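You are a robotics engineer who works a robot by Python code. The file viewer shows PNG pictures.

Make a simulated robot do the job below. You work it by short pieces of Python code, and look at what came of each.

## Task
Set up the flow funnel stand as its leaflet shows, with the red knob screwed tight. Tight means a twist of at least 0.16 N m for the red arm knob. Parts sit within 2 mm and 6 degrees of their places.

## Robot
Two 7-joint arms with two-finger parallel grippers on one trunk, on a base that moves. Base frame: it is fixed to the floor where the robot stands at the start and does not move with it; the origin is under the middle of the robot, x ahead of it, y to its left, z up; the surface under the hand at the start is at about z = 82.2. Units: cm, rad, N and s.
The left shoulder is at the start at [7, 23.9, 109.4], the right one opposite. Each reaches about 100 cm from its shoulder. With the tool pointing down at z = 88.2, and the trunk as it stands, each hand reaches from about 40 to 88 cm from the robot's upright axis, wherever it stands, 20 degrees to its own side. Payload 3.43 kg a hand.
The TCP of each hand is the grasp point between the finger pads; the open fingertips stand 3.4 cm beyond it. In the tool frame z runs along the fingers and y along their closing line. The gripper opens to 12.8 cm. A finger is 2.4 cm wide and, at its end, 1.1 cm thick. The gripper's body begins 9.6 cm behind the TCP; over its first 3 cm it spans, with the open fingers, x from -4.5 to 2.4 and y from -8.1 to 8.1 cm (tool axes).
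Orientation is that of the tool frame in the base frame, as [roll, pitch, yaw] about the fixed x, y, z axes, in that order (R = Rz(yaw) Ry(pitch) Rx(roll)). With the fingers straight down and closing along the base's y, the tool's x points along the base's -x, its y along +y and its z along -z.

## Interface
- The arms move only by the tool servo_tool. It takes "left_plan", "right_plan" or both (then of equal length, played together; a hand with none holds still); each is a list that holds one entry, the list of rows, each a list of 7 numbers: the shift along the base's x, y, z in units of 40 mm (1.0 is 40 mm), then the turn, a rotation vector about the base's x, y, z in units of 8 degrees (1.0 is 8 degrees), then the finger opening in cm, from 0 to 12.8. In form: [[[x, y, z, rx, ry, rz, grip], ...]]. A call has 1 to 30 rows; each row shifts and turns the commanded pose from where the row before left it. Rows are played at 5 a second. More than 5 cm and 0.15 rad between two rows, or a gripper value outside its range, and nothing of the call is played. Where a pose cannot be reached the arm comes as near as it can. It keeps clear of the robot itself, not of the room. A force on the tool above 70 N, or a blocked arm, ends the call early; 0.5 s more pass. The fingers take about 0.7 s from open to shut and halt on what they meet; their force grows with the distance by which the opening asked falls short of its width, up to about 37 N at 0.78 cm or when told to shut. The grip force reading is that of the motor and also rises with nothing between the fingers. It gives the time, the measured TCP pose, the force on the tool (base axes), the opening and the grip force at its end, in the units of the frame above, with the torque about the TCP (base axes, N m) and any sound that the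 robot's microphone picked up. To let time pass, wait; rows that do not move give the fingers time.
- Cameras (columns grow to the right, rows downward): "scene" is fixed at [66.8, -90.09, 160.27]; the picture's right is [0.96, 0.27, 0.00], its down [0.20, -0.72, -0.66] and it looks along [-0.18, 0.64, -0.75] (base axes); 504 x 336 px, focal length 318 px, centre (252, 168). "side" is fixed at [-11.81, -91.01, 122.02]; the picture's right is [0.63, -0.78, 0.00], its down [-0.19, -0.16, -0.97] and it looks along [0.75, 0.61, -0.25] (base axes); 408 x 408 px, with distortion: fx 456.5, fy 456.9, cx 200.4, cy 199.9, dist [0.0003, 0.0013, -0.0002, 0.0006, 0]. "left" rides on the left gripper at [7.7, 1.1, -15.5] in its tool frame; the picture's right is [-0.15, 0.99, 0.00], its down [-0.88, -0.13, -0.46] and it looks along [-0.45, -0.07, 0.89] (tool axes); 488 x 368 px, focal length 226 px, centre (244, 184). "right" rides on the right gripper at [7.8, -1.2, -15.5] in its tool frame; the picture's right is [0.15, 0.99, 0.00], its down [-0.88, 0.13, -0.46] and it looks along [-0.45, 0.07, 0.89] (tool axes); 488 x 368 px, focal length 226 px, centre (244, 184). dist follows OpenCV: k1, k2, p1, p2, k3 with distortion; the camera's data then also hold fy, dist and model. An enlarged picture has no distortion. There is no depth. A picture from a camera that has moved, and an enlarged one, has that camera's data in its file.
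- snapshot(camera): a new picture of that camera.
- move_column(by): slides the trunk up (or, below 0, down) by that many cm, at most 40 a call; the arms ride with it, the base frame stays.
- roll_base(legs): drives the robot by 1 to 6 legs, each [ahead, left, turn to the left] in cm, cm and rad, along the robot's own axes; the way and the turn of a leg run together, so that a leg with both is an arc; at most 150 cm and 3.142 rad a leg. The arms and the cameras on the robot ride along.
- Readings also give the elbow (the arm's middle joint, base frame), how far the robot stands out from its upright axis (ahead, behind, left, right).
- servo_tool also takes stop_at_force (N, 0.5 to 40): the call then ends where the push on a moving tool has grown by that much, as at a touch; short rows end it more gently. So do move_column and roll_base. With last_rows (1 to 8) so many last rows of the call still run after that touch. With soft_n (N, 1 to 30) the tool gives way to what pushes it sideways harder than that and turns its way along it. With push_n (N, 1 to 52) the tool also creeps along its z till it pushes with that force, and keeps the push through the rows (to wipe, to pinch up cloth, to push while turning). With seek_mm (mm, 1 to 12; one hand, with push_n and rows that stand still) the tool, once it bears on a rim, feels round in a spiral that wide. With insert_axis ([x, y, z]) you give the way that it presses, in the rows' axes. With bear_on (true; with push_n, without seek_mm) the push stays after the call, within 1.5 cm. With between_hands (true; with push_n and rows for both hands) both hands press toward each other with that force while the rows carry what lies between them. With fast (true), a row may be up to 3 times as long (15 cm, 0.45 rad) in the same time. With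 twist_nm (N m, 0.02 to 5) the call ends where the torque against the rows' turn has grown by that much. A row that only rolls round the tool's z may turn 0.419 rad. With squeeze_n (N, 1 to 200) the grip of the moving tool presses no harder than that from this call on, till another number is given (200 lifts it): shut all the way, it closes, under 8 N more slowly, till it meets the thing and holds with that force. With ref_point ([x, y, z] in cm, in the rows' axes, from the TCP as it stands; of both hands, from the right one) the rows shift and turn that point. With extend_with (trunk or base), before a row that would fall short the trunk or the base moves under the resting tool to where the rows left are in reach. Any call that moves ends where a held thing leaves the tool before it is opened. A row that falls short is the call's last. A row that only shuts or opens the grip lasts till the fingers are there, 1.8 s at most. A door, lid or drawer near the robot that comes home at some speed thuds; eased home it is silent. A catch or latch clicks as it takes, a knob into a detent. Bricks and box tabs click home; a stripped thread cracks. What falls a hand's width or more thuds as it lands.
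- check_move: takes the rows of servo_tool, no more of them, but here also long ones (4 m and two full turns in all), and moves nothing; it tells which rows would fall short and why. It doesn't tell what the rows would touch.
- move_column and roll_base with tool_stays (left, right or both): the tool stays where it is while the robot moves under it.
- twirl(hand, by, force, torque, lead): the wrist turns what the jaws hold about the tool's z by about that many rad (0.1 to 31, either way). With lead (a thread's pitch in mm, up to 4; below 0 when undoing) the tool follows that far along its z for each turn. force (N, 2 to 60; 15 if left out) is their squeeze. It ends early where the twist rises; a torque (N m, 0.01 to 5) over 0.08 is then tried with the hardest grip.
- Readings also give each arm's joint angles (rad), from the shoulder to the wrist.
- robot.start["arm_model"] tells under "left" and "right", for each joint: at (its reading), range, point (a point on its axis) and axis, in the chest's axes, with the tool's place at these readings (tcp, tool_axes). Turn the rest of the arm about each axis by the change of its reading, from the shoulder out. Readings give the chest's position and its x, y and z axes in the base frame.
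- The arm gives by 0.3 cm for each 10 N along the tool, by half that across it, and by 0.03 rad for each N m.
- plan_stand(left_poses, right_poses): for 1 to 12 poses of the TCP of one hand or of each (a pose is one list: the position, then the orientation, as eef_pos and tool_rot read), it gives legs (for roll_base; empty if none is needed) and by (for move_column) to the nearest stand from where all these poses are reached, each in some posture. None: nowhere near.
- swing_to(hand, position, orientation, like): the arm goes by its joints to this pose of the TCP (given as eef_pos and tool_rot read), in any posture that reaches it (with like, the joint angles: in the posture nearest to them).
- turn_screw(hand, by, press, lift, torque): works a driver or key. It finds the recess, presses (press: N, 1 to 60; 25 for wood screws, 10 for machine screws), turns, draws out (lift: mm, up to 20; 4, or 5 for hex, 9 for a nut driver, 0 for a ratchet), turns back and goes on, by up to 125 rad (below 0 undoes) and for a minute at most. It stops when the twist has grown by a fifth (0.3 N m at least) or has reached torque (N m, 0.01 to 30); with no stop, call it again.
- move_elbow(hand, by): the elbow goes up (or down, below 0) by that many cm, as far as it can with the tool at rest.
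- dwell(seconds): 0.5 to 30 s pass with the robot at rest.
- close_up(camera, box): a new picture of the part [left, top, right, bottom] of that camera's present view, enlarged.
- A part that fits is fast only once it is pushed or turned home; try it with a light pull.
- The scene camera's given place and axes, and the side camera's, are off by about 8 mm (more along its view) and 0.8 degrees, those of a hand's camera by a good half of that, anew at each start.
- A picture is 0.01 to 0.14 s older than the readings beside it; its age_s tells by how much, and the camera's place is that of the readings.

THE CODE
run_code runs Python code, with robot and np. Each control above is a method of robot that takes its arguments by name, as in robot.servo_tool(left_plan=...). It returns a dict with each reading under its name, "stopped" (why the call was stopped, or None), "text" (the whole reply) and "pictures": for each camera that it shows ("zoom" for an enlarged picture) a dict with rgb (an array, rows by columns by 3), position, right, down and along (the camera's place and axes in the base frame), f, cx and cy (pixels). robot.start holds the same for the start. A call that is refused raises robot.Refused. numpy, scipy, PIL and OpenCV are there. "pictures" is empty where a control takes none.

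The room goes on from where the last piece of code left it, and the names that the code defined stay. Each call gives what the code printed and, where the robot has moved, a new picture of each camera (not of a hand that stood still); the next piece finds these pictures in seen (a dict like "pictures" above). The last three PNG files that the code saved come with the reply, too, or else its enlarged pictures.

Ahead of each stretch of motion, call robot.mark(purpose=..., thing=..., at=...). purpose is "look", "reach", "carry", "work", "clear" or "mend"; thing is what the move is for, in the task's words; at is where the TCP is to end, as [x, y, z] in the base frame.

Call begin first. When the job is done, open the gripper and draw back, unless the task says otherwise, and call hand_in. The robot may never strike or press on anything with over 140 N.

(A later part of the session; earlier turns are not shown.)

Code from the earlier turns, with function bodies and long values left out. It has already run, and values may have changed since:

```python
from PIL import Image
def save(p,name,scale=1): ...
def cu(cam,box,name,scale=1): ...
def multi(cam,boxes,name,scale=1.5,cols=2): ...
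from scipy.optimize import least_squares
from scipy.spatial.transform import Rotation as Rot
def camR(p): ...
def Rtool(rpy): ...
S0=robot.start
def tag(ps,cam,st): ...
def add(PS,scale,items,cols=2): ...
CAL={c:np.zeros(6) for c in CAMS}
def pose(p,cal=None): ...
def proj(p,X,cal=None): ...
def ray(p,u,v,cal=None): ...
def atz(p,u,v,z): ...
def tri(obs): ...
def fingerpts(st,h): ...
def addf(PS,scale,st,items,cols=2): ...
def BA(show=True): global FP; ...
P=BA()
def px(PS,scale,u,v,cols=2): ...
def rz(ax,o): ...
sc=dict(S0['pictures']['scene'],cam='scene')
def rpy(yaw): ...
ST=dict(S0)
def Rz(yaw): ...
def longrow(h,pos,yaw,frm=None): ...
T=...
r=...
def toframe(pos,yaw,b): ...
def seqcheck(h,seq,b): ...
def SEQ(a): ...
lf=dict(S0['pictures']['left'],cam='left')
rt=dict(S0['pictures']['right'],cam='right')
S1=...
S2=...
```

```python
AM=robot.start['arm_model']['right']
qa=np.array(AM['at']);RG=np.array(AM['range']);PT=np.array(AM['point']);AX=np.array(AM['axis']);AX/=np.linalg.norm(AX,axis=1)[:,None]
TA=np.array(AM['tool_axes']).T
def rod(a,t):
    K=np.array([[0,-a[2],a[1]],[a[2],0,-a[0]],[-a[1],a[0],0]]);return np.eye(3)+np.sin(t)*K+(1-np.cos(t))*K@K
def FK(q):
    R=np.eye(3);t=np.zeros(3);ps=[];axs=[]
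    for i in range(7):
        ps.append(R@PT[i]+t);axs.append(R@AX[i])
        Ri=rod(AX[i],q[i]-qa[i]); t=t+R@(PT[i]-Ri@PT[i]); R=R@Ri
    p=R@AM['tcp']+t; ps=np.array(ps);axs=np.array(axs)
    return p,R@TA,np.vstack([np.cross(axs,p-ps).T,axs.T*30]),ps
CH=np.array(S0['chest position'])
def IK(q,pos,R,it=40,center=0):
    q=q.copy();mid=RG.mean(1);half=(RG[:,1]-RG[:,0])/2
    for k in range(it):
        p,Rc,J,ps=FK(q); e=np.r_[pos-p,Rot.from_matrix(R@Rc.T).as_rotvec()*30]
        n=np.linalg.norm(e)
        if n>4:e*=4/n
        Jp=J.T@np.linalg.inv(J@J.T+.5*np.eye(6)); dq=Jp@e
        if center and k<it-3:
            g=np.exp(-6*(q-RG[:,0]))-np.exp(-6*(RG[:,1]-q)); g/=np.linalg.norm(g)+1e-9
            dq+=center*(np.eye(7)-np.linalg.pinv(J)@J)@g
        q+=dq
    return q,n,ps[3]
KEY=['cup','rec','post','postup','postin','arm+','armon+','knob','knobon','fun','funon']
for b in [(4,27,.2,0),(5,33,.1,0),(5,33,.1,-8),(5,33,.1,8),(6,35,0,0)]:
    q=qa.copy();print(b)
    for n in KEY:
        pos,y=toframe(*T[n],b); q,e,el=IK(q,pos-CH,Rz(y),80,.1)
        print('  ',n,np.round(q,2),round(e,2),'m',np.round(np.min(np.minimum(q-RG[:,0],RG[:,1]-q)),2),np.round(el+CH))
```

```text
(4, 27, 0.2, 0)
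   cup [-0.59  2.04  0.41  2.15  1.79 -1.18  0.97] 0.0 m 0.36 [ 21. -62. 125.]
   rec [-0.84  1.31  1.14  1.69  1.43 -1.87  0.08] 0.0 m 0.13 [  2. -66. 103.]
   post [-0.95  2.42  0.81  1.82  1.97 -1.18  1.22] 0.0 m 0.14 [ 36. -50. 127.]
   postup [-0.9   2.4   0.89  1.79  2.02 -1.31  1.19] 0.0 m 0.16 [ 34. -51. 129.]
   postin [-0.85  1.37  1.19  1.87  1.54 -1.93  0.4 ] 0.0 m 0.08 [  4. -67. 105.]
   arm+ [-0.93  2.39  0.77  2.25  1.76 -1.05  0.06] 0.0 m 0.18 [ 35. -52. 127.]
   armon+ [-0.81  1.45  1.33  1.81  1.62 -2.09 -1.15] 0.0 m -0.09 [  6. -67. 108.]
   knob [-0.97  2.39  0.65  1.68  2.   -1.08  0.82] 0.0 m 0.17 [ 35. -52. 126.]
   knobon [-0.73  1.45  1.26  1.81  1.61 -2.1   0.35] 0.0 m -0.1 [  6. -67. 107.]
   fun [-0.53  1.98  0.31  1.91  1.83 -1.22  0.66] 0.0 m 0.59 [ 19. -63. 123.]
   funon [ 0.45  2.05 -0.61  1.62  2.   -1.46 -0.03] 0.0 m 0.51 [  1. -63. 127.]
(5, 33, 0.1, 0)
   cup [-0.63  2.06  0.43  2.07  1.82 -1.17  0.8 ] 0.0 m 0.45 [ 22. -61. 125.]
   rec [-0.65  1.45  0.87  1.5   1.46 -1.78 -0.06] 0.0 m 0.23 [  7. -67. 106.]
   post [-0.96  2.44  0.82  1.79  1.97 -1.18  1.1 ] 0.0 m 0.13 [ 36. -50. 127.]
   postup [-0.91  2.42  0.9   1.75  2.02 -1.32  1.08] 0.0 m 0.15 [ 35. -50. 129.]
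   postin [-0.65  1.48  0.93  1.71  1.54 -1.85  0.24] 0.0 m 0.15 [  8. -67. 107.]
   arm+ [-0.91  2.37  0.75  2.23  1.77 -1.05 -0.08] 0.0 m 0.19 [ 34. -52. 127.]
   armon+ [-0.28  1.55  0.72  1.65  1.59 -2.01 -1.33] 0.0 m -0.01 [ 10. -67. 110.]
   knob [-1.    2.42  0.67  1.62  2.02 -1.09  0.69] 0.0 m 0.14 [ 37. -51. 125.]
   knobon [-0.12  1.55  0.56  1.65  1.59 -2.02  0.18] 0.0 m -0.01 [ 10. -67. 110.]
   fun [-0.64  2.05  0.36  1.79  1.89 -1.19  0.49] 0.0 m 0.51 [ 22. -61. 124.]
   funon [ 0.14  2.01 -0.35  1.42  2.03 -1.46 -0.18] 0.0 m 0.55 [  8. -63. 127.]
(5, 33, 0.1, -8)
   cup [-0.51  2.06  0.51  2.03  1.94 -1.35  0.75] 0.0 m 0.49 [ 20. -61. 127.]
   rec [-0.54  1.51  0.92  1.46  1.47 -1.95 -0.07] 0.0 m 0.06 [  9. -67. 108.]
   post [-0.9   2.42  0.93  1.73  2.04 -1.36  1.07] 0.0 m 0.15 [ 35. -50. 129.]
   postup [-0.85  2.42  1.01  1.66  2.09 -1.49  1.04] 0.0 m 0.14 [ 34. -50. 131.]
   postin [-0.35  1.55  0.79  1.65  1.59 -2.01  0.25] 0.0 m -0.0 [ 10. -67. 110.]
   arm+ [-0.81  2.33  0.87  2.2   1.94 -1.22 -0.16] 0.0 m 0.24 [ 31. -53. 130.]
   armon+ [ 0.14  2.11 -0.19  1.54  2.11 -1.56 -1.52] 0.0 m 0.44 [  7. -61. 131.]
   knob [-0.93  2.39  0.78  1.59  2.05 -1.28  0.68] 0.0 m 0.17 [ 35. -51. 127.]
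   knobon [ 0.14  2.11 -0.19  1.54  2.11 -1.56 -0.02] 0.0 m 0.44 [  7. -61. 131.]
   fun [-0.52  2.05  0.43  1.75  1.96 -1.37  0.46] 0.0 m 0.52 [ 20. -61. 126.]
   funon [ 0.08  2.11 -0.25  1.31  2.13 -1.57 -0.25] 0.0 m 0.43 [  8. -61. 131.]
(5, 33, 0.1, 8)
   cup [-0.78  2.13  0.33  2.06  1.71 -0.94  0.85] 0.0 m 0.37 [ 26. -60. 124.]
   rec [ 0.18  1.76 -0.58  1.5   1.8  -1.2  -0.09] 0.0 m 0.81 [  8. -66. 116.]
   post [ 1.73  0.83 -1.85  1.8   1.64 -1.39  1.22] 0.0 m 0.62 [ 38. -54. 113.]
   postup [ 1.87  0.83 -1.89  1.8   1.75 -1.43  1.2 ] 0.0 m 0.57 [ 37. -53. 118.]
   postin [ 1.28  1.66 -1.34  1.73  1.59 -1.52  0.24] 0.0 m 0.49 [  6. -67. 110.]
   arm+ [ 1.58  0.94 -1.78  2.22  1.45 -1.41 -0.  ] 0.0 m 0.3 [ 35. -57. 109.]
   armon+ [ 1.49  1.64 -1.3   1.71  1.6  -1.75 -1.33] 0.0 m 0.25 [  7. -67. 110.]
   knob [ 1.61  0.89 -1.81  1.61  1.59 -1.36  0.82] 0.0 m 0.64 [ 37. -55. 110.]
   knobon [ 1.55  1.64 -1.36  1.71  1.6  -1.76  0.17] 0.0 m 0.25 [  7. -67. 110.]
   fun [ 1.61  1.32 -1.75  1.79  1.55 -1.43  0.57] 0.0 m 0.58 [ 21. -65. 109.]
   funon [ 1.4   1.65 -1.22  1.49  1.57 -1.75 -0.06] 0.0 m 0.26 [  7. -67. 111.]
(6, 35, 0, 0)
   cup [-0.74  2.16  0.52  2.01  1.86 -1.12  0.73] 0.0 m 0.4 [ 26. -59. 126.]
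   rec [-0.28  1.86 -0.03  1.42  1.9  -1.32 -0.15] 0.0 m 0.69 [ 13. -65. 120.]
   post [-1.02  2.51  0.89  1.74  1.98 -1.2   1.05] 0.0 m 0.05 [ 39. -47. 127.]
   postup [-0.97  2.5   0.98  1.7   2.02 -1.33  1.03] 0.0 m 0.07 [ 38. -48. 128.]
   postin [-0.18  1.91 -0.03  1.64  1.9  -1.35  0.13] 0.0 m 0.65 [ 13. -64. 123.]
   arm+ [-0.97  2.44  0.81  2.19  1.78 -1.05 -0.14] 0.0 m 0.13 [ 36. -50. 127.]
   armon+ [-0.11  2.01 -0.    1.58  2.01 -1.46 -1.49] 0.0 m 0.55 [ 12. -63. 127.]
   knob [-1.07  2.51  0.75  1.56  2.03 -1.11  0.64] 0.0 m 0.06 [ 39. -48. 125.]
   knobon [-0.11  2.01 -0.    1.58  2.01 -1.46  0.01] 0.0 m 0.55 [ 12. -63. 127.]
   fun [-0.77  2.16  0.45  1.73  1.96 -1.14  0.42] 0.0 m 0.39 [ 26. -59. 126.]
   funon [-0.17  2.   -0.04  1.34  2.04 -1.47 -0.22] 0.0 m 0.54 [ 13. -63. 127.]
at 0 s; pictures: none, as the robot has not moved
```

```python
qreg=np.array([1.5,.9,-1.6,1.9,1.5,-1.4,.8])
for b in [(6,15,.1,10),(6,22,.1,10),(6,25,.05,10),(6,27,0,10),(6,25,.05,14),(6,18,.2,12)]:
  for cen in (0,):
    pos,y=toframe([57,-5.3,100],0,b); q,e,el=IK(qreg,pos-CH,Rz(y),80,.1);print(b,np.round(q,2),np.round(el+CH))
    for n in KEY:
        pos,y=toframe(*T[n],b); q,e,el=IK(q,pos-CH,Rz(y),60,cen)
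        print('  ',n,np.round(q,2),round(e,2),'m',np.round(np.min(np.minimum(q-RG[:,0],RG[:,1]-q)),2),np.round(el+CH))
```

```text
(6, 15, 0.1, 10) [ 1.9   0.9  -1.88  2.18  1.72 -1.42  1.33] [ 35. -56. 118.]
   cup [ 1.72  0.88 -1.97  2.17  1.49 -1.28  1.38] 0.0 m 0.35 [ 36. -55. 113.]
   rec [ 1.84  1.63 -2.03  2.    1.48 -1.41  0.49] 0.0 m 0.51 [  8. -67. 108.]
   post [ 1.72  0.46 -1.89  1.71  1.67 -1.3   1.5 ] 0.0 m 0.67 [ 46. -40. 114.]
   postup [ 1.8   0.47 -1.85  1.72  1.75 -1.37  1.48] 0.0 m 0.64 [ 46. -40. 118.]
   postin [ 1.9   1.53 -2.    2.15  1.53 -1.48  0.79] 0.0 m 0.36 [ 12. -67. 110.]
   arm+ [ 1.67  0.44 -1.95  2.08  1.49 -1.24  0.34] 0.0 m 0.43 [ 47. -39. 112.]
   armon+ [ 2.1   1.52 -1.97  2.14  1.67 -1.67 -0.78] 0.0 m 0.34 [ 12. -67. 111.]
   knob [ 1.7   0.53 -2.    1.6   1.68 -1.2   1.13] 0.0 m 0.56 [ 45. -43. 113.]
   knobon [ 2.16  1.52 -2.03  2.14  1.67 -1.67  0.72] 0.0 m 0.34 [ 12. -67. 111.]
   fun [ 1.84  0.99 -2.13  2.    1.57 -1.2   1.06] 0.0 m 0.43 [ 32. -58. 115.]
   funon [ 2.22  1.64 -2.04  2.01  1.61 -1.75  0.49] 0.0 m 0.25 [  8. -67. 108.]
(6, 22, 0.1, 10) [ 1.92  1.07 -1.89  2.18  1.7  -1.47  1.17] [ 29. -60. 116.]
   cup [ 1.73  1.05 -1.98  2.16  1.48 -1.3   1.21] 0.0 m 0.35 [ 31. -60. 112.]
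   rec [ 1.83  1.68 -1.99  1.84  1.5  -1.42  0.27] 0.0 m 0.58 [  6. -67. 108.]
   post [ 1.72  0.61 -1.9   1.79  1.65 -1.31  1.42] 0.0 m 0.66 [ 44. -46. 114.]
   postup [ 1.81  0.62 -1.86  1.79  1.73 -1.38  1.4 ] 0.0 m 0.62 [ 43. -46. 117.]
   postin [ 1.9   1.62 -1.97  2.02  1.53 -1.52  0.57] 0.0 m 0.49 [  8. -67. 109.]
   arm+ [ 1.68  0.61 -1.97  2.17  1.46 -1.24  0.26] 0.0 m 0.34 [ 44. -46. 112.]
   armon+ [ 2.1   1.61 -1.94  2.01  1.62 -1.73 -0.99] 0.0 m 0.28 [  9. -67. 109.]
   knob [ 1.71  0.67 -2.02  1.64  1.66 -1.2   1.03] 0.0 m 0.54 [ 42. -48. 113.]
   knobon [ 2.16  1.62 -1.99  2.01  1.62 -1.73  0.51] 0.0 m 0.27 [  9. -67. 109.]
   fun [ 1.86  1.13 -2.15  1.95  1.57 -1.23  0.89] 0.0 m 0.41 [ 27. -61. 114.]
   funon [ 2.2   1.69 -1.99  1.85  1.56 -1.79  0.27] 0.0 m 0.21 [  6. -67. 107.]
(6, 25, 0.05, 10) [ 1.92  1.06 -1.89  2.13  1.71 -1.47  1.08] [ 29. -60. 117.]
   cup [ 1.73  1.05 -1.98  2.12  1.5  -1.29  1.11] 0.0 m 0.4 [ 31. -59. 112.]
   rec [ 1.82  1.6  -2.    1.74  1.53 -1.4   0.19] 0.0 m 0.56 [  9. -67. 109.]
   post [ 1.72  0.6  -1.9   1.76  1.65 -1.31  1.35] 0.0 m 0.66 [ 44. -46. 114.]
   postup [ 1.81  0.61 -1.86  1.77  1.74 -1.38  1.34] 0.0 m 0.62 [ 43. -46. 117.]
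   postin [ 1.89  1.56 -1.98  1.93  1.55 -1.49  0.49] 0.0 m 0.51 [ 11. -67. 109.]
   arm+ [ 1.68  0.63 -1.97  2.16  1.46 -1.24  0.18] 0.0 m 0.35 [ 43. -47. 112.]
   armon+ [ 2.08  1.56 -1.94  1.93  1.63 -1.7  -1.08] 0.0 m 0.31 [ 11. -67. 110.]
   knob [ 1.7   0.65 -2.01  1.6   1.67 -1.21  0.96] 0.0 m 0.56 [ 43. -48. 113.]
   knobon [ 2.13  1.56 -2.    1.93  1.63 -1.7   0.42] 0.0 m 0.31 [ 11. -67. 110.]
   fun [ 1.84  1.1  -2.13  1.89  1.59 -1.23  0.8 ] 0.0 m 0.44 [ 28. -61. 114.]
   funon [ 2.17  1.61 -2.01  1.75  1.58 -1.74  0.19] 0.0 m 0.27 [  9. -67. 109.]
(6, 27, 0, 10) [ 1.91  1.03 -1.89  2.08  1.71 -1.46  1.01] [ 31. -59. 117.]
   cup [ 1.72  1.01 -1.98  2.07  1.51 -1.29  1.05] 0.0 m 0.44 [ 32. -59. 112.]
   rec [ 1.8   1.52 -2.01  1.67  1.56 -1.37  0.14] 0.0 m 0.56 [ 12. -67. 109.]
   post [ 1.72  0.57 -1.9   1.73  1.66 -1.31  1.3 ] 0.0 m 0.66 [ 44. -44. 114.]
   postup [ 1.8   0.58 -1.86  1.73  1.74 -1.38  1.28] 0.0 m 0.62 [ 44. -45. 117.]
   postin [ 1.87  1.49 -1.98  1.86  1.57 -1.47  0.44] 0.0 m 0.54 [ 13. -66. 110.]
   arm+ [ 1.67  0.62 -1.96  2.14  1.47 -1.25  0.12] 0.0 m 0.38 [ 44. -46. 112.]
   armon+ [ 2.05  1.49 -1.95  1.86  1.64 -1.66 -1.13] 0.0 m 0.35 [ 13. -66. 111.]
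   knob [ 1.69  0.61 -2.    1.56  1.68 -1.22  0.9 ] 0.0 m 0.57 [ 44. -46. 112.]
   knobon [ 2.1   1.49 -2.    1.86  1.64 -1.65  0.37] 0.0 m 0.36 [ 13. -66. 112.]
   fun [ 1.81  1.06 -2.1   1.83  1.61 -1.23  0.73] 0.0 m 0.46 [ 30. -60. 114.]
   funon [ 2.13  1.53 -2.02  1.67  1.61 -1.68  0.14] 0.0 m 0.33 [ 12. -67. 111.]
(6, 25, 0.05, 14) [ 1.8   1.07 -1.86  2.13  1.62 -1.44  1.09] [ 30. -60. 114.]
   cup [ 1.61  1.04 -1.95  2.09  1.42 -1.26  1.12] 0.0 m 0.42 [ 31. -59. 109.]
   rec [ 1.68  1.58 -1.98  1.72  1.53 -1.28  0.2 ] 0.0 m 0.59 [ 10. -67. 108.]
   post [ 1.62  0.6  -1.87  1.75  1.57 -1.3   1.36] 0.0 m 0.7 [ 44. -46. 111.]
   postup [ 1.71  0.61 -1.83  1.77  1.65 -1.38  1.35] 0.0 m 0.63 [ 44. -46. 114.]
   postin [ 1.75  1.55 -1.95  1.92  1.51 -1.39  0.49] 0.0 m 0.59 [ 11. -67. 109.]
   arm+ [ 1.58  0.63 -1.96  2.13  1.37 -1.24  0.19] 0.0 m 0.38 [ 43. -47. 109.]
   armon+ [ 1.97  1.57 -1.94  1.94  1.58 -1.6  -1.08] 0.0 m 0.41 [ 10. -67. 110.]
   knob [ 1.61  0.65 -1.98  1.57  1.61 -1.19  0.96] 0.0 m 0.58 [ 43. -47. 110.]
   knobon [ 2.    1.57 -1.97  1.94  1.58 -1.6   0.42] 0.0 m 0.41 [ 10. -67. 110.]
   fun [ 1.73  1.09 -2.09  1.86  1.53 -1.18  0.81] 0.0 m 0.47 [ 29. -61. 111.]
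   funon [ 2.03  1.62 -1.98  1.76  1.56 -1.63  0.19] 0.0 m 0.38 [  8. -67. 109.]
(6, 18, 0.2, 12) [ 1.85  1.14 -1.85  2.26  1.65 -1.48  1.3 ] [ 27. -61. 114.]
   cup [ 1.65  1.11 -1.95  2.23  1.41 -1.3   1.34] 0.0 m 0.28 [ 29. -61. 110.]
   rec [ 1.72  1.81 -1.94  1.96  1.46 -1.38  0.37] 0.0 m 0.56 [  0. -66. 107.]
   post [ 1.66  0.67 -1.87  1.83  1.58 -1.32  1.53] 0.0 m 0.68 [ 42. -48. 112.]
   postup [ 1.75  0.68 -1.83  1.84  1.67 -1.4   1.51] 0.0 m 0.61 [ 42. -48. 115.]
   postin [ 1.81  1.74 -1.92  2.13  1.48 -1.5   0.67] 0.0 m 0.38 [  3. -67. 107.]
   arm+ [ 1.62  0.64 -1.96  2.19  1.39 -1.25  0.37] 0.0 m 0.32 [ 43. -47. 110.]
   armon+ [ 2.05  1.74 -1.88  2.14  1.59 -1.75 -0.89] 0.0 m 0.26 [  4. -67. 107.]
   knob [ 1.67  0.74 -2.01  1.7   1.6  -1.19  1.14] 0.0 m 0.55 [ 41. -51. 111.]
   knobon [ 2.09  1.75 -1.92  2.14  1.59 -1.76  0.61] 0.0 m 0.25 [  4. -67. 106.]
   fun [ 1.83  1.21 -2.17  2.04  1.5  -1.22  1.01] 0.0 m 0.4 [ 24. -63. 112.]
   funon [ 2.14  1.84 -1.9   1.98  1.53 -1.83  0.36] 0.0 m 0.18 [  1. -66. 104.]
at 0 s; pictures: none, as the robot has not moved
```

```python
def upd(r,show=True):
    for k,v in r.items():
        if k not in('pictures',): ST[k]=v
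    if show:
        print('\n'.join(l for l in r['text'].split('\n') if not l.startswith(('left_','stands out','chest axes'))))
    return r
robot.mark(purpose='reach',thing='brass cup of the flow funnel stand',at=[54.4,-8.0,119.7])
r=upd(robot.move_column(by=13))
if not r['stopped']:
    r=upd(robot.roll_base(legs=[[7.4,27.7,0.1]]))
    print(r['left_eef_pos'])
```

```text
time_s: 2.2
right_eef_pos: [44.52, -40.75, 119.53]
right_tool_rot: [3.14, -0.001, 3.14]
right_force: [0.1, 0.0, -0.2]
right_moment: [-0.01, 0.02, -0.02]
right_opening: 12.8
right_grip_force: 0.1
right_joint angles: [-0.175, 2.251, 0.314, 2.058, 2.21, -1.339, 0.583]
right_elbow: [14.79, -56.63, 149.33]
trunk travel left (down, up): [-70.4, 23.6]
robot x, y, heading: [0.17, 0.2, 0.006]
chest position: [0.44, -0.22, 122.35]
time_s: 4.7
right_eef_pos: [54.48, -7.7, 119.7]
right_tool_rot: [3.139, -0.002, -3.044]
right_force: [0.3, 0.0, 0.3]
right_moment: [-0.02, 0.01, 0.05]
right_opening: 12.8
right_grip_force: 0.0
right_joint angles: [-0.176, 2.253, 0.314, 2.058, 2.21, -1.339, 0.585]
right_elbow: [26.73, -26.37, 149.22]
trunk travel left (down, up): [-70.5, 23.5]
robot x, y, heading: [6.11, 28.4, 0.099]
chest position: [6.64, 28.04, 122.45]
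[58.38, 32.71, 129.8]
at 5 s; pictures: scene, right, left, side
```

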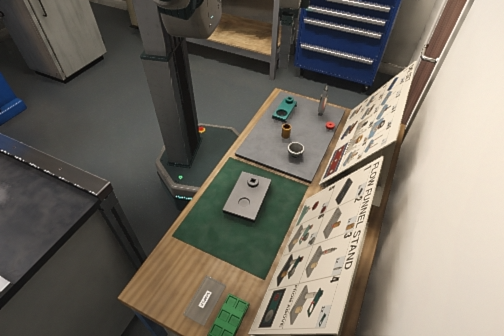

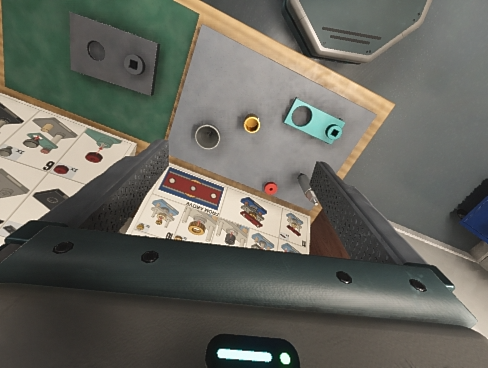

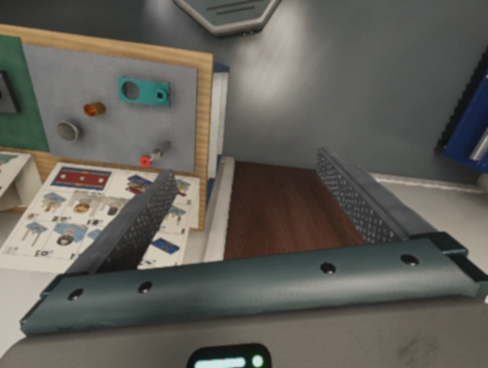

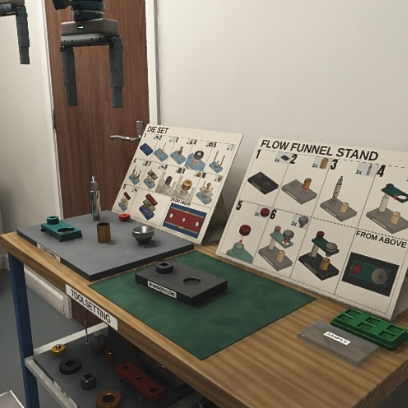

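```python
SZ={'right':(488,368),'left':(488,368),'scene':(504,336),'side':(408,408)}
def full(cam):
    r=robot.snapshot(camera=cam); p=r['pictures'][cam]; p['cam']=cam; return p
def boxat(cam,X,zoom=6,fp=None):
    fp=fp or full(cam); u,v=proj(fp,X); W,H=SZ[cam]; w,h=W/zoom,H/zoom
    l=float(np.clip(u-w/2,0,W-w));t=float(np.clip(v-h/2,0,H-h)); return [round(l),round(t),round(l+w),round(t+h)]
def shots(items):
    ps=[];fps={}
    for cam,X,z in items:
        if cam not in fps: fps[cam]=full(cam)
        p=robot.close_up(camera=cam,box=boxat(cam,X,z,fps[cam]))['pictures']['zoom']; tag([p],cam,ST); ps.append(p)
    return ps
from PIL import ImageDraw
def mont(ps,name,scale=1.6,cols=2,curves=None):
    ims=[]
    for p in ps:
        im=Image.fromarray(np.asarray(p['rgb']).astype(np.uint8)); w,h=im.size
        im=im.resize((int(w*scale),int(h*scale)),Image.LANCZOS); d=ImageDraw.Draw(im)
        for C in (curves or []):
            for u,v in proj(p,np.atleast_2d(C))*[im.width/w,im.height/h]-.5: d.ellipse([u-.8,v-.8,u+.8,v+.8],fill=(0,255,0))
        ims.append(im)
    w=max(i.width for i in ims);h=max(i.height for i in ims);cols=min(cols,len(ims));rows=(len(ims)+cols-1)//cols
    out=Image.new('RGB',(w*cols,h*rows))
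    for k,i in enumerate(ims): out.paste(i,((k%cols)*w,(k//cols)*h))
    out.save(name)
def pred(ps,scale=1.6):
    for i,p in enumerate(ps):
        H,W=p['rgb'].shape[:2]
        print(i,[(n,tuple(int(round(a)) for a in proj(p,X)*scale-.5+[(i%2)*int(W*scale),(i//2)*int(H*scale)])) for n,X in P.items() if 0<proj(p,X)[0]<W and 0<proj(p,X)[1]<H])
PS5=shots([('right',(P['p_boss']+P['p_rec'])/2,4),('right',(P['cup']+P['fun'])/2,6),('right',(P['a_boss']+P['a_hole'])/2,6),('right',(P['knob']+P['tip'])/2,6)])
mont(PS5,'a.png');pred(PS5)
```

```text
0 [('p_boss', (508, 336)), ('p_fm', (107, 368)), ('p_fp', (618, 535)), ('p_np', (661, 200)), ('p_rec', (268, 247))]
1 [('cup', (1390, 232)), ('fun', (962, 349))]
2 [('a_boss', (551, 965)), ('a_fm', (62, 863)), ('a_fp', (518, 1076)), ('a_hole', (233, 803)), ('a_nm', (180, 633)), ('a_np', (652, 866))]
3 [('knob', (976, 817)), ('tip', (1407, 961))]
at 5 s; pictures: a.png
```

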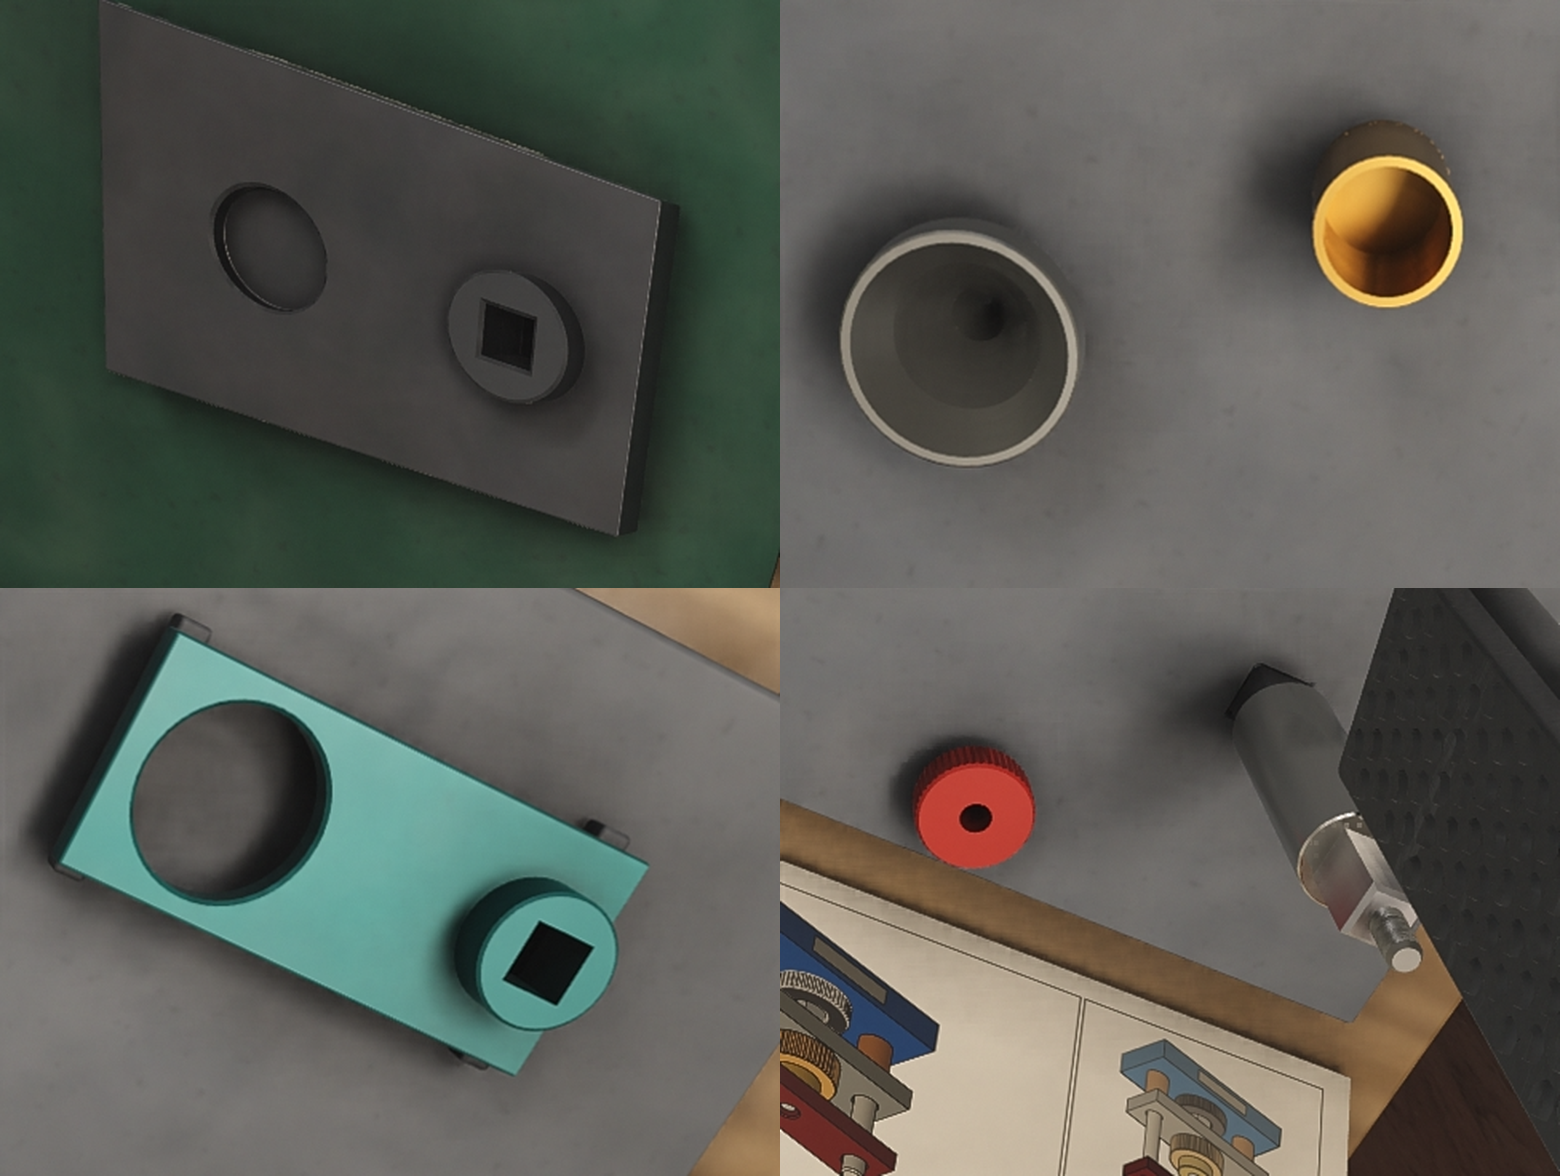

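```python
add(PS5,1.6,[('p_boss',(507,337)),('p_fm',(107,370)),('p_fp',(618,536)),('p_np',(661,200)),('p_rec',(269,247)),('cup',(1387,231)),('fun',(959,348)),('a_boss',(548,963)),('a_fm',(59,862)),('a_fp',(516,1076)),('a_hole',(231,802)),('a_nm',(177,632)),('a_np',(649,865)),('knob',(975,817)),('tip',(1406,958))])
P=BA()
def RZ(t): return Rot.from_rotvec([0,0,t]).as_matrix()
def qfor(pos,yaw,q0=None,cen=0):
    Rc=RZ(ST['robot x, y, heading'][2]); c=np.array(ST['chest position'])
    q,e,el=IK(np.array(ST['right_joint angles']) if q0 is None else q0,Rc.T@(np.array(pos)-c),Rc.T@Rz(yaw),80,cen)
    return q,e,Rc@el+c
tgt=[float(P['cup'][0]),float(P['cup'][1]),98.5]
q,e,el=qfor(tgt,0,qreg,.1);print(q,e,el)
robot.mark(purpose='reach',thing='brass cup of the flow funnel stand',at=tgt)
r=upd(robot.swing_to(hand='right',position=tgt,orientation=rpy(0),like=[float(a) for a in q]))
```

```text
rms 0.38178471062524083 finger [-0.   0.2 -0.2 -0.3  0.2 -0.  -0.3 -0.4  0.2 -0.4  0.8 -0.6 -0.4  0.2 -0.2  0.3  0.5  0.1 -0.7  0.8  0.3 -0.8  0.4 -0.6  0.6  0.2] [1.18430988 0.06340551 3.39743286]
scene [ 1.0799 -0.2276 -2.039   0.0029  0.0035 -0.0103] [0.202 0.171 0.168 0.002 0.002 0.001]
side [ 0.0874  0.1835  1.1608 -0.0044  0.0013  0.0097] [0.121 0.144 0.146 0.002 0.002 0.002]
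left [-0.3944 -0.2841 -0.0842  0.0115 -0.0063  0.0014] [0.082 0.139 0.082 0.003 0.002 0.001]
right [ 0.1936  0.1028  0.264  -0.0016 -0.0034  0.002 ] [0.031 0.048 0.068 0.002 0.001 0.   ]
a_boss [54.47 12.23 87.2 ] [0.08 0.04 0.09]
a_fm [55.25  1.4  85.58] [0.07 0.03 0.08]
a_fp [57.36 13.35 85.58] [0.08 0.04 0.08]
a_hole [53.09  4.66 85.57] [0.07 0.03 0.08]
a_nm [50.04  2.29 85.59] [0.07 0.03 0.08]
a_np [52.12 14.23 85.58] [0.08 0.04 0.08]
cup [56.94 -5.39 88.02] [0.06 0.03 0.08]
fun [ 61.96 -13.92  87.06] [0.06 0.04 0.08]
knob [71.74  3.52 85.3 ] [0.08 0.04 0.09]
p_boss [ 51.82 -30.43  85.61] [0.05 0.03 0.08]
p_fm [ 55.88 -43.17  84.22] [0.05 0.04 0.08]
p_fp [ 57.   -27.35  84.22] [0.06 0.04 0.08]
p_nm [ 46.02 -42.47  84.21] [0.05 0.03 0.08]
p_np [ 47.15 -26.64  84.2 ] [0.06 0.03 0.07]
p_rec [ 51.24 -38.1   84.23] [0.05 0.04 0.08]
tip [67.31 10.47 96.41] [0.07 0.04 0.09]
[ 1.7748077   1.22394409 -1.83708209  2.15821144  1.59086405 -1.47203533  1.02296819] 4.3150956318957267e-13 [ 36.70677002 -32.27935088 125.35889931]
time_s: 11.3
right_eef_pos: [56.95, -5.46, 98.38]
right_tool_rot: [-3.142, -0.002, 3.14]
right_force: [0.1, 0.0, 0.5]
right_moment: [0.01, 0.0, -0.02]
right_opening: 12.8
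right_grip_force: 0.0
right_joint angles: [1.724, 1.23, -1.761, 2.171, 1.583, -1.504, 1.038]
right_elbow: [36.53, -32.59, 124.62]
trunk travel left (down, up): [-70.5, 23.5]
robot x, y, heading: [6.1, 28.39, 0.099]
chest position: [6.7, 27.95, 122.51]
at 11 s; pictures: scene, right, side
```

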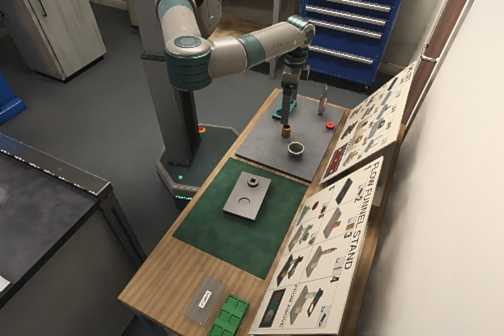

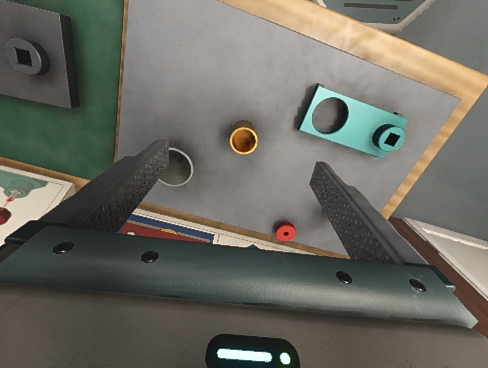

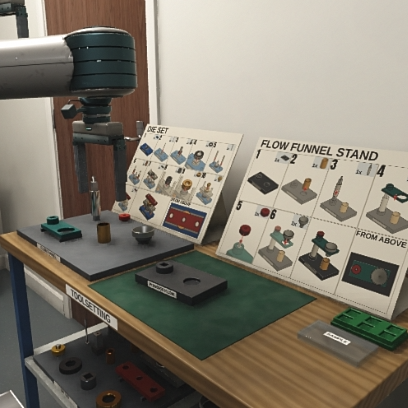

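```python
PS6=shots([('right',P['cup'],6),('right',P['knob'],6),('right',(P['a_boss']+P['a_hole'])/2,4),('right',P['p_boss'],6)])
mont(PS6,'a.png');pred(PS6)
```

```text
0 [('cup', (389, 292))]
1 [('knob', (1168, 295))]
2 [('a_boss', (588, 955)), ('a_fp', (534, 1076)), ('a_hole', (190, 806)), ('a_nm', (115, 614)), ('a_np', (692, 826))]
3 [('p_boss', (993, 882))]
at 11 s; pictures: a.png
```

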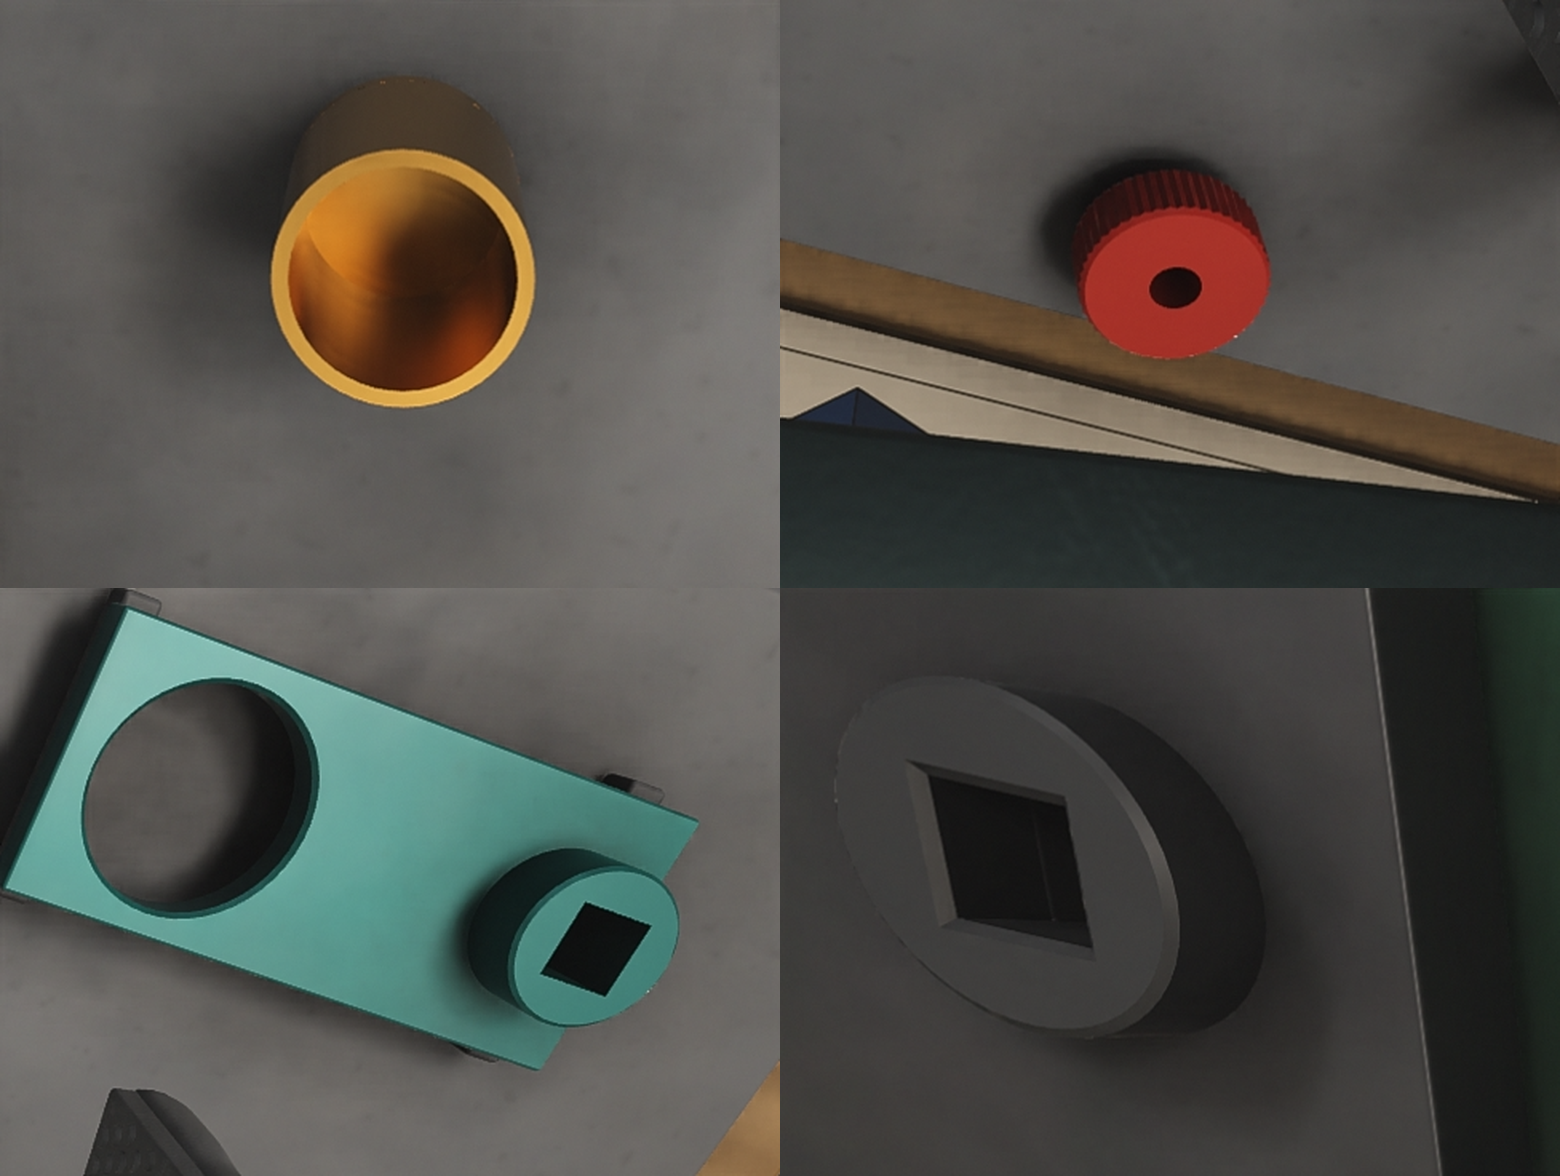

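```python
def pose(p,cal=None):
    cal=CAL if cal is None else cal
    e=cal[p['cam']]; R=camR(p)
    c=np.array(p['position'])+R@e[:3]; R=R@Rot.from_rotvec(e[3:]).as_matrix()
    if 'dv' in p:
        W=Rot.from_rotvec(p['dv'][3:]).as_matrix(); c=p['tcp']+p['dv'][:3]+W@(c-p['tcp']); R=W@R
    return c,R
def locate(ps,items,scale=1.6,sr=.004):
    ob=[((P[n] if isinstance(n,str) else n),)+px(ps,scale,*uv) for n,uv in items]
    def res(x):
        for p in ps:
            if p['cam']=='right': p['dv']=x.copy()
        return np.r_[np.concatenate([(proj(p,X)-[u,v])/.8 for X,p,u,v in ob]),x[:3]/.25,x[3:]/sr]
    s=least_squares(res,np.zeros(6)); res(s.x)
    print('dv',np.round(s.x,4),'sd',np.round(np.sqrt(np.diag(np.linalg.inv(s.jac.T@s.jac))),3),'res',np.round(s.fun[:-6]*.8,1)); return s.x
DV=locate(PS6,[('cup',(403,279)),('knob',(1175,287)),('a_boss',(596,949)),('a_fp',(540,1070)),('a_hole',(200,798)),('a_nm',(126,606)),('a_np',(699,821)),('a_fm',(3,887)),('p_boss',(1002,862))])
```

```text
dv [ 0.1731 -0.1667  0.0394  0.0016  0.0006  0.0025] sd [0.023 0.02  0.013 0.001 0.002 0.   ] res [-0.4  0.3  0.4 -0.2 -0.1 -0.2  0.4 -0.2 -0.6  0.5 -0.3  0.5  0.2 -0.4  0.5  0.   0.1 -0.3]
at 11 s; pictures: none, as the robot has not moved
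```

```python
def cur(): return np.array(ST['right_eef_pos'],float),Rtool(ST['right_tool_rot'])
GR=12.8
def smoothpath(pts,rad):
    pts=[np.array(p,float) for p in pts]; out=[pts[0]]
    rad=rad if hasattr(rad,'__len__') else [rad]*(len(pts)-2)
    for i in range(1,len(pts)-1):
        a,b,c=pts[i-1],pts[i],pts[i+1]; la,lc=np.linalg.norm(b-a),np.linalg.norm(c-b)
        ra=min(rad[i-1],la*(1 if i==1 else .5)); rc=min(rad[i-1]*1.5,lc*(1 if i==len(pts)-2 else .5))
        s=b+(a-b)/la*ra;e=b+(c-b)/lc*rc
        for t in np.linspace(0,1,15): out.append((1-t)**2*s+2*t*(1-t)*b+t*t*e)
    out.append(pts[-1]); out=np.array(out)
    return out,np.r_[0,np.cumsum(np.linalg.norm(np.diff(out,axis=0),axis=1))]
def mkrows(wps,R=None,grip=None,v=18,rad=3,rot=(0,1),gr=(0,1),n=None):
    p0,R0=cur(); R=R0 if R is None else R; g1=GR if grip is None else grip
    path,s=smoothpath([p0]+list(wps),rad); L=s[-1]; rv=Rot.from_matrix(R@R0.T).as_rotvec()
    if n is None: n=int(min(30,max(2,np.ceil(L/v*5)+1,np.ceil(np.linalg.norm(rv)/(rot[1]-rot[0])/.135*1.3))))
    t=np.linspace(0,1,n+1); a=.25; vm=1/(1-a)
    u=np.where(t<a,vm*t*t/(2*a),np.where(t>1-a,1-vm*(1-t)**2/(2*a),vm*(t-a/2)))
    Q=np.array([np.interp(u*L,s,path[:,k]) for k in range(3)]).T
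    fr=np.clip((u-rot[0])/(rot[1]-rot[0]),0,1); fg=np.clip((u-gr[0])/(gr[1]-gr[0]),0,1)
    return [[float(x) for x in np.r_[(Q[i+1]-Q[i])/4,rv*(fr[i+1]-fr[i])/np.radians(8),GR+(g1-GR)*fg[i+1]]] for i in range(n)]
def short(r):
    print('\n'.join(l for l in r['text'].split('\n') if not l.startswith(('left_','stands out','chest','trunk','robot x','right_elbow'))))
def play(rows,**kw):
    global GR
    r=robot.servo_tool(right_plan=[rows],**kw); upd(r,False); GR=rows[-1][6]; short(r); return r
def go(wps,R=None,grip=None,v=18,rad=3,rot=(0,1),gr=(0,1),n=None,**kw): return play(mkrows(wps,R,grip,v,rad,rot,gr,n),**kw)
def grip(g,**kw): return play([[0,0,0,0,0,0,g]],**kw)
def mark(pu,th,at): robot.mark(purpose=pu,thing=th,at=[round(float(a),2) for a in at])
g=np.array([P['cup'][0],P['cup'][1],89.1])-DV[:3]
mark('reach','brass cup of the flow funnel stand',g)
r=go([g],Rz(0),5.2,v=10,gr=(0,.8))
print(g)
def circ(c,r,n=60): 
    t=np.linspace(0,2*np.pi,n,endpoint=False); return np.array(c)+np.c_[r*np.cos(t),r*np.sin(t),0*t]
PS7=shots([('right',P['cup'],4),('right',P['fun'],4),('right',P['a_boss'],6),('right',P['a_hole'],3)])
mont(PS7,'a.png');pred(PS7)
```

```text
time_s: 13.0
right_eef_pos: [56.62, -5.22, 89.11]
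right_tool_rot: [3.14, 0.0, 3.138]
right_force: [0.3, -0.5, -0.1]
right_moment: [-0.01, -0.01, 0.04]
right_opening: 5.16
right_grip_force: 0.1
right_joint angles: [1.538, 1.21, -1.819, 2.147, 1.401, -1.34, 1.059]
right joints allow a turn about the tool's z of: [1.92, -4.014]
[56.76990697 -5.21860501 89.06055128]
0 [('cup', (387, 292))]
1 [('fun', (1168, 296))]
2 [('a_boss', (418, 885)), ('a_fp', (231, 1092)), ('a_np', (625, 602))]
3 [('a_fm', (958, 971)), ('a_fp', (1503, 1147)), ('a_hole', (1170, 882)), ('a_nm', (1103, 682))]
at 13 s; pictures: scene, right, side, a.png
```

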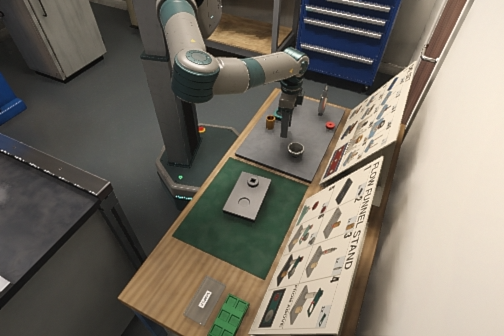

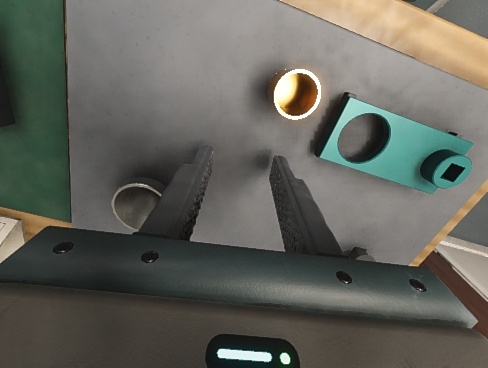

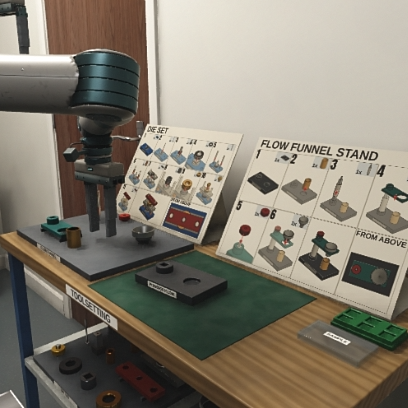

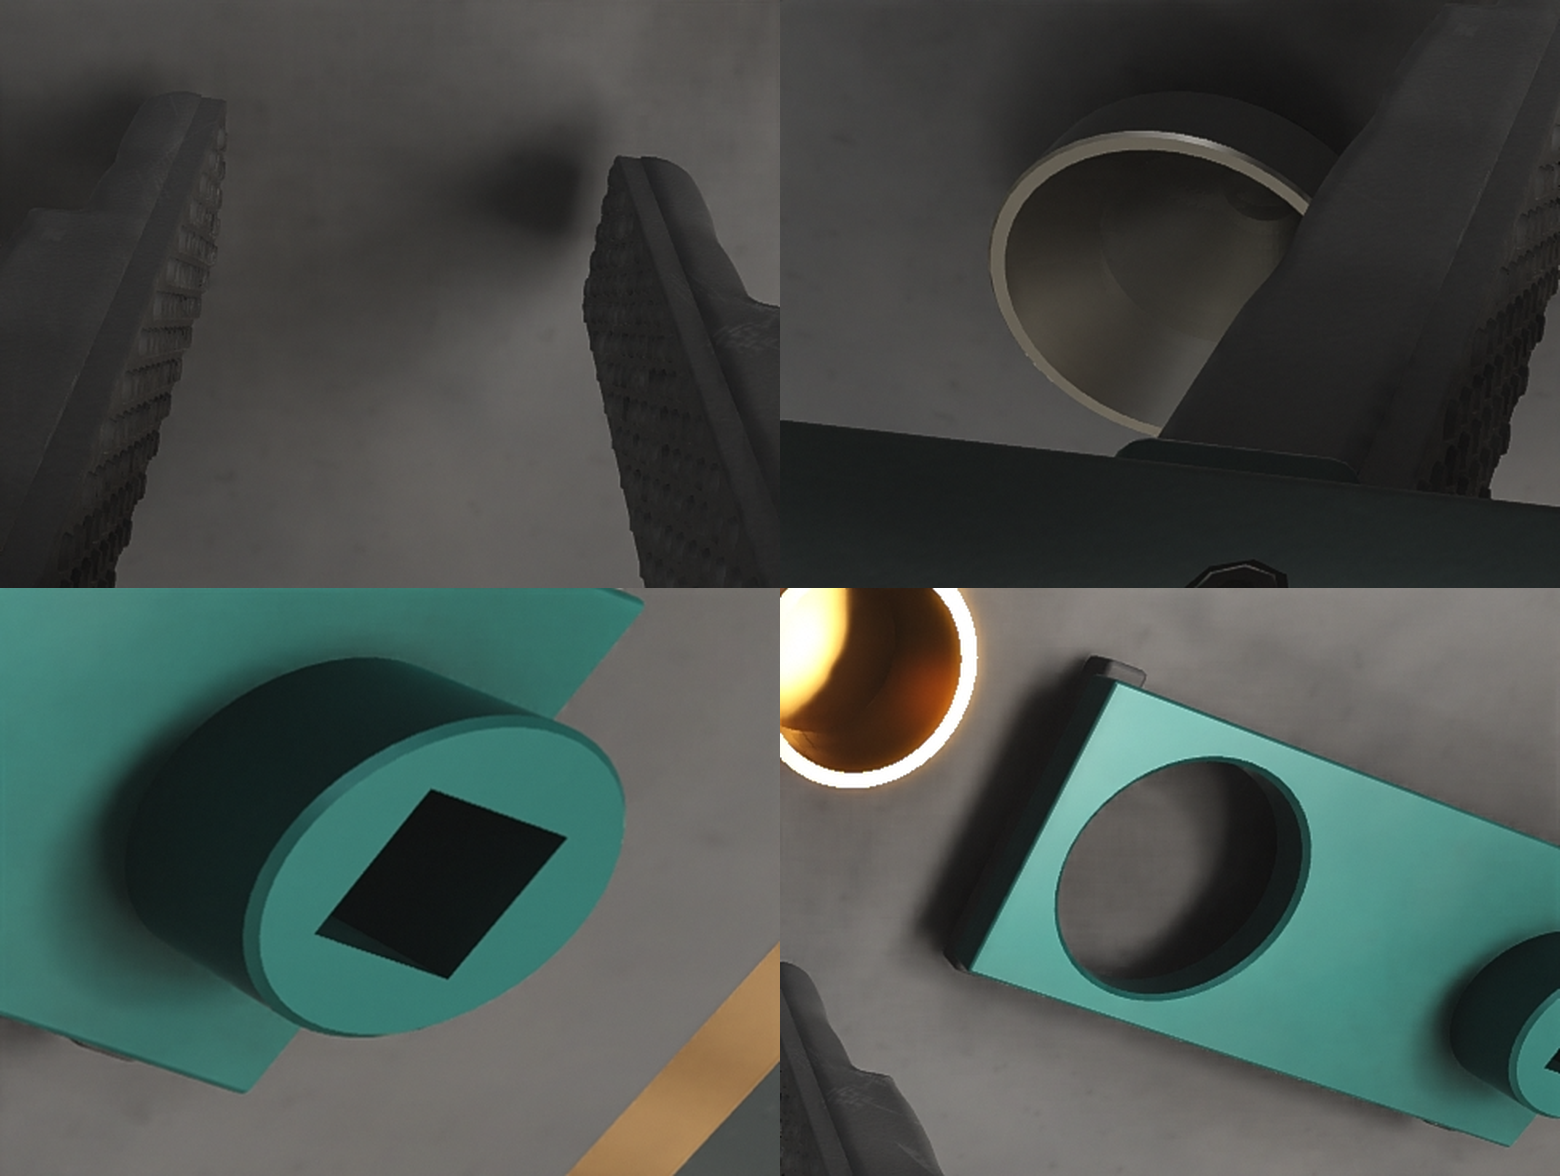

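```python
DV=locate(PS7,[('a_boss',(441,885)),('a_fp',(246,1093)),('a_np',(645,602)),('a_fm',(971,969)),('a_fp',(1510,1146)),('a_nm',(1117,681))])
c0=atz(dict(seen['right'],cam='right'),297,94,88.02);print(c0)
PS8=shots([('right',c0,6),('scene',c0-[0,0,2],6),('side',c0-[0,0,2],6)])
PS8[0]['dv']=DV
import cv2
from scipy import ndimage as ndi
def diffimg(cam):
    a=np.asarray(S0['pictures'][cam]['rgb']).astype(float);b=np.asarray(seen[cam]['rgb']).astype(float)
    return np.clip(np.abs(a-b)*3,0,255).astype(np.uint8)
Image.fromarray(diffimg('scene')).resize((1008,672)).save('b.png')
mont(PS8,'a.png',curves=[circ(c0+DV[:3]*[1,1,0],1.59)])
```

```text
dv [ 0.0758 -0.2072 -0.059   0.0041 -0.0012  0.0035] sd [0.026 0.025 0.063 0.003 0.002 0.001] res [-0.6  0.1  1.  -0.7 -0.1  0.6 -0.6  0.2  0.3  0.1 -0.1 -0.4]
[50.20740651 -2.25552651 88.02      ]
at 13 s; pictures: b.png, a.png
```

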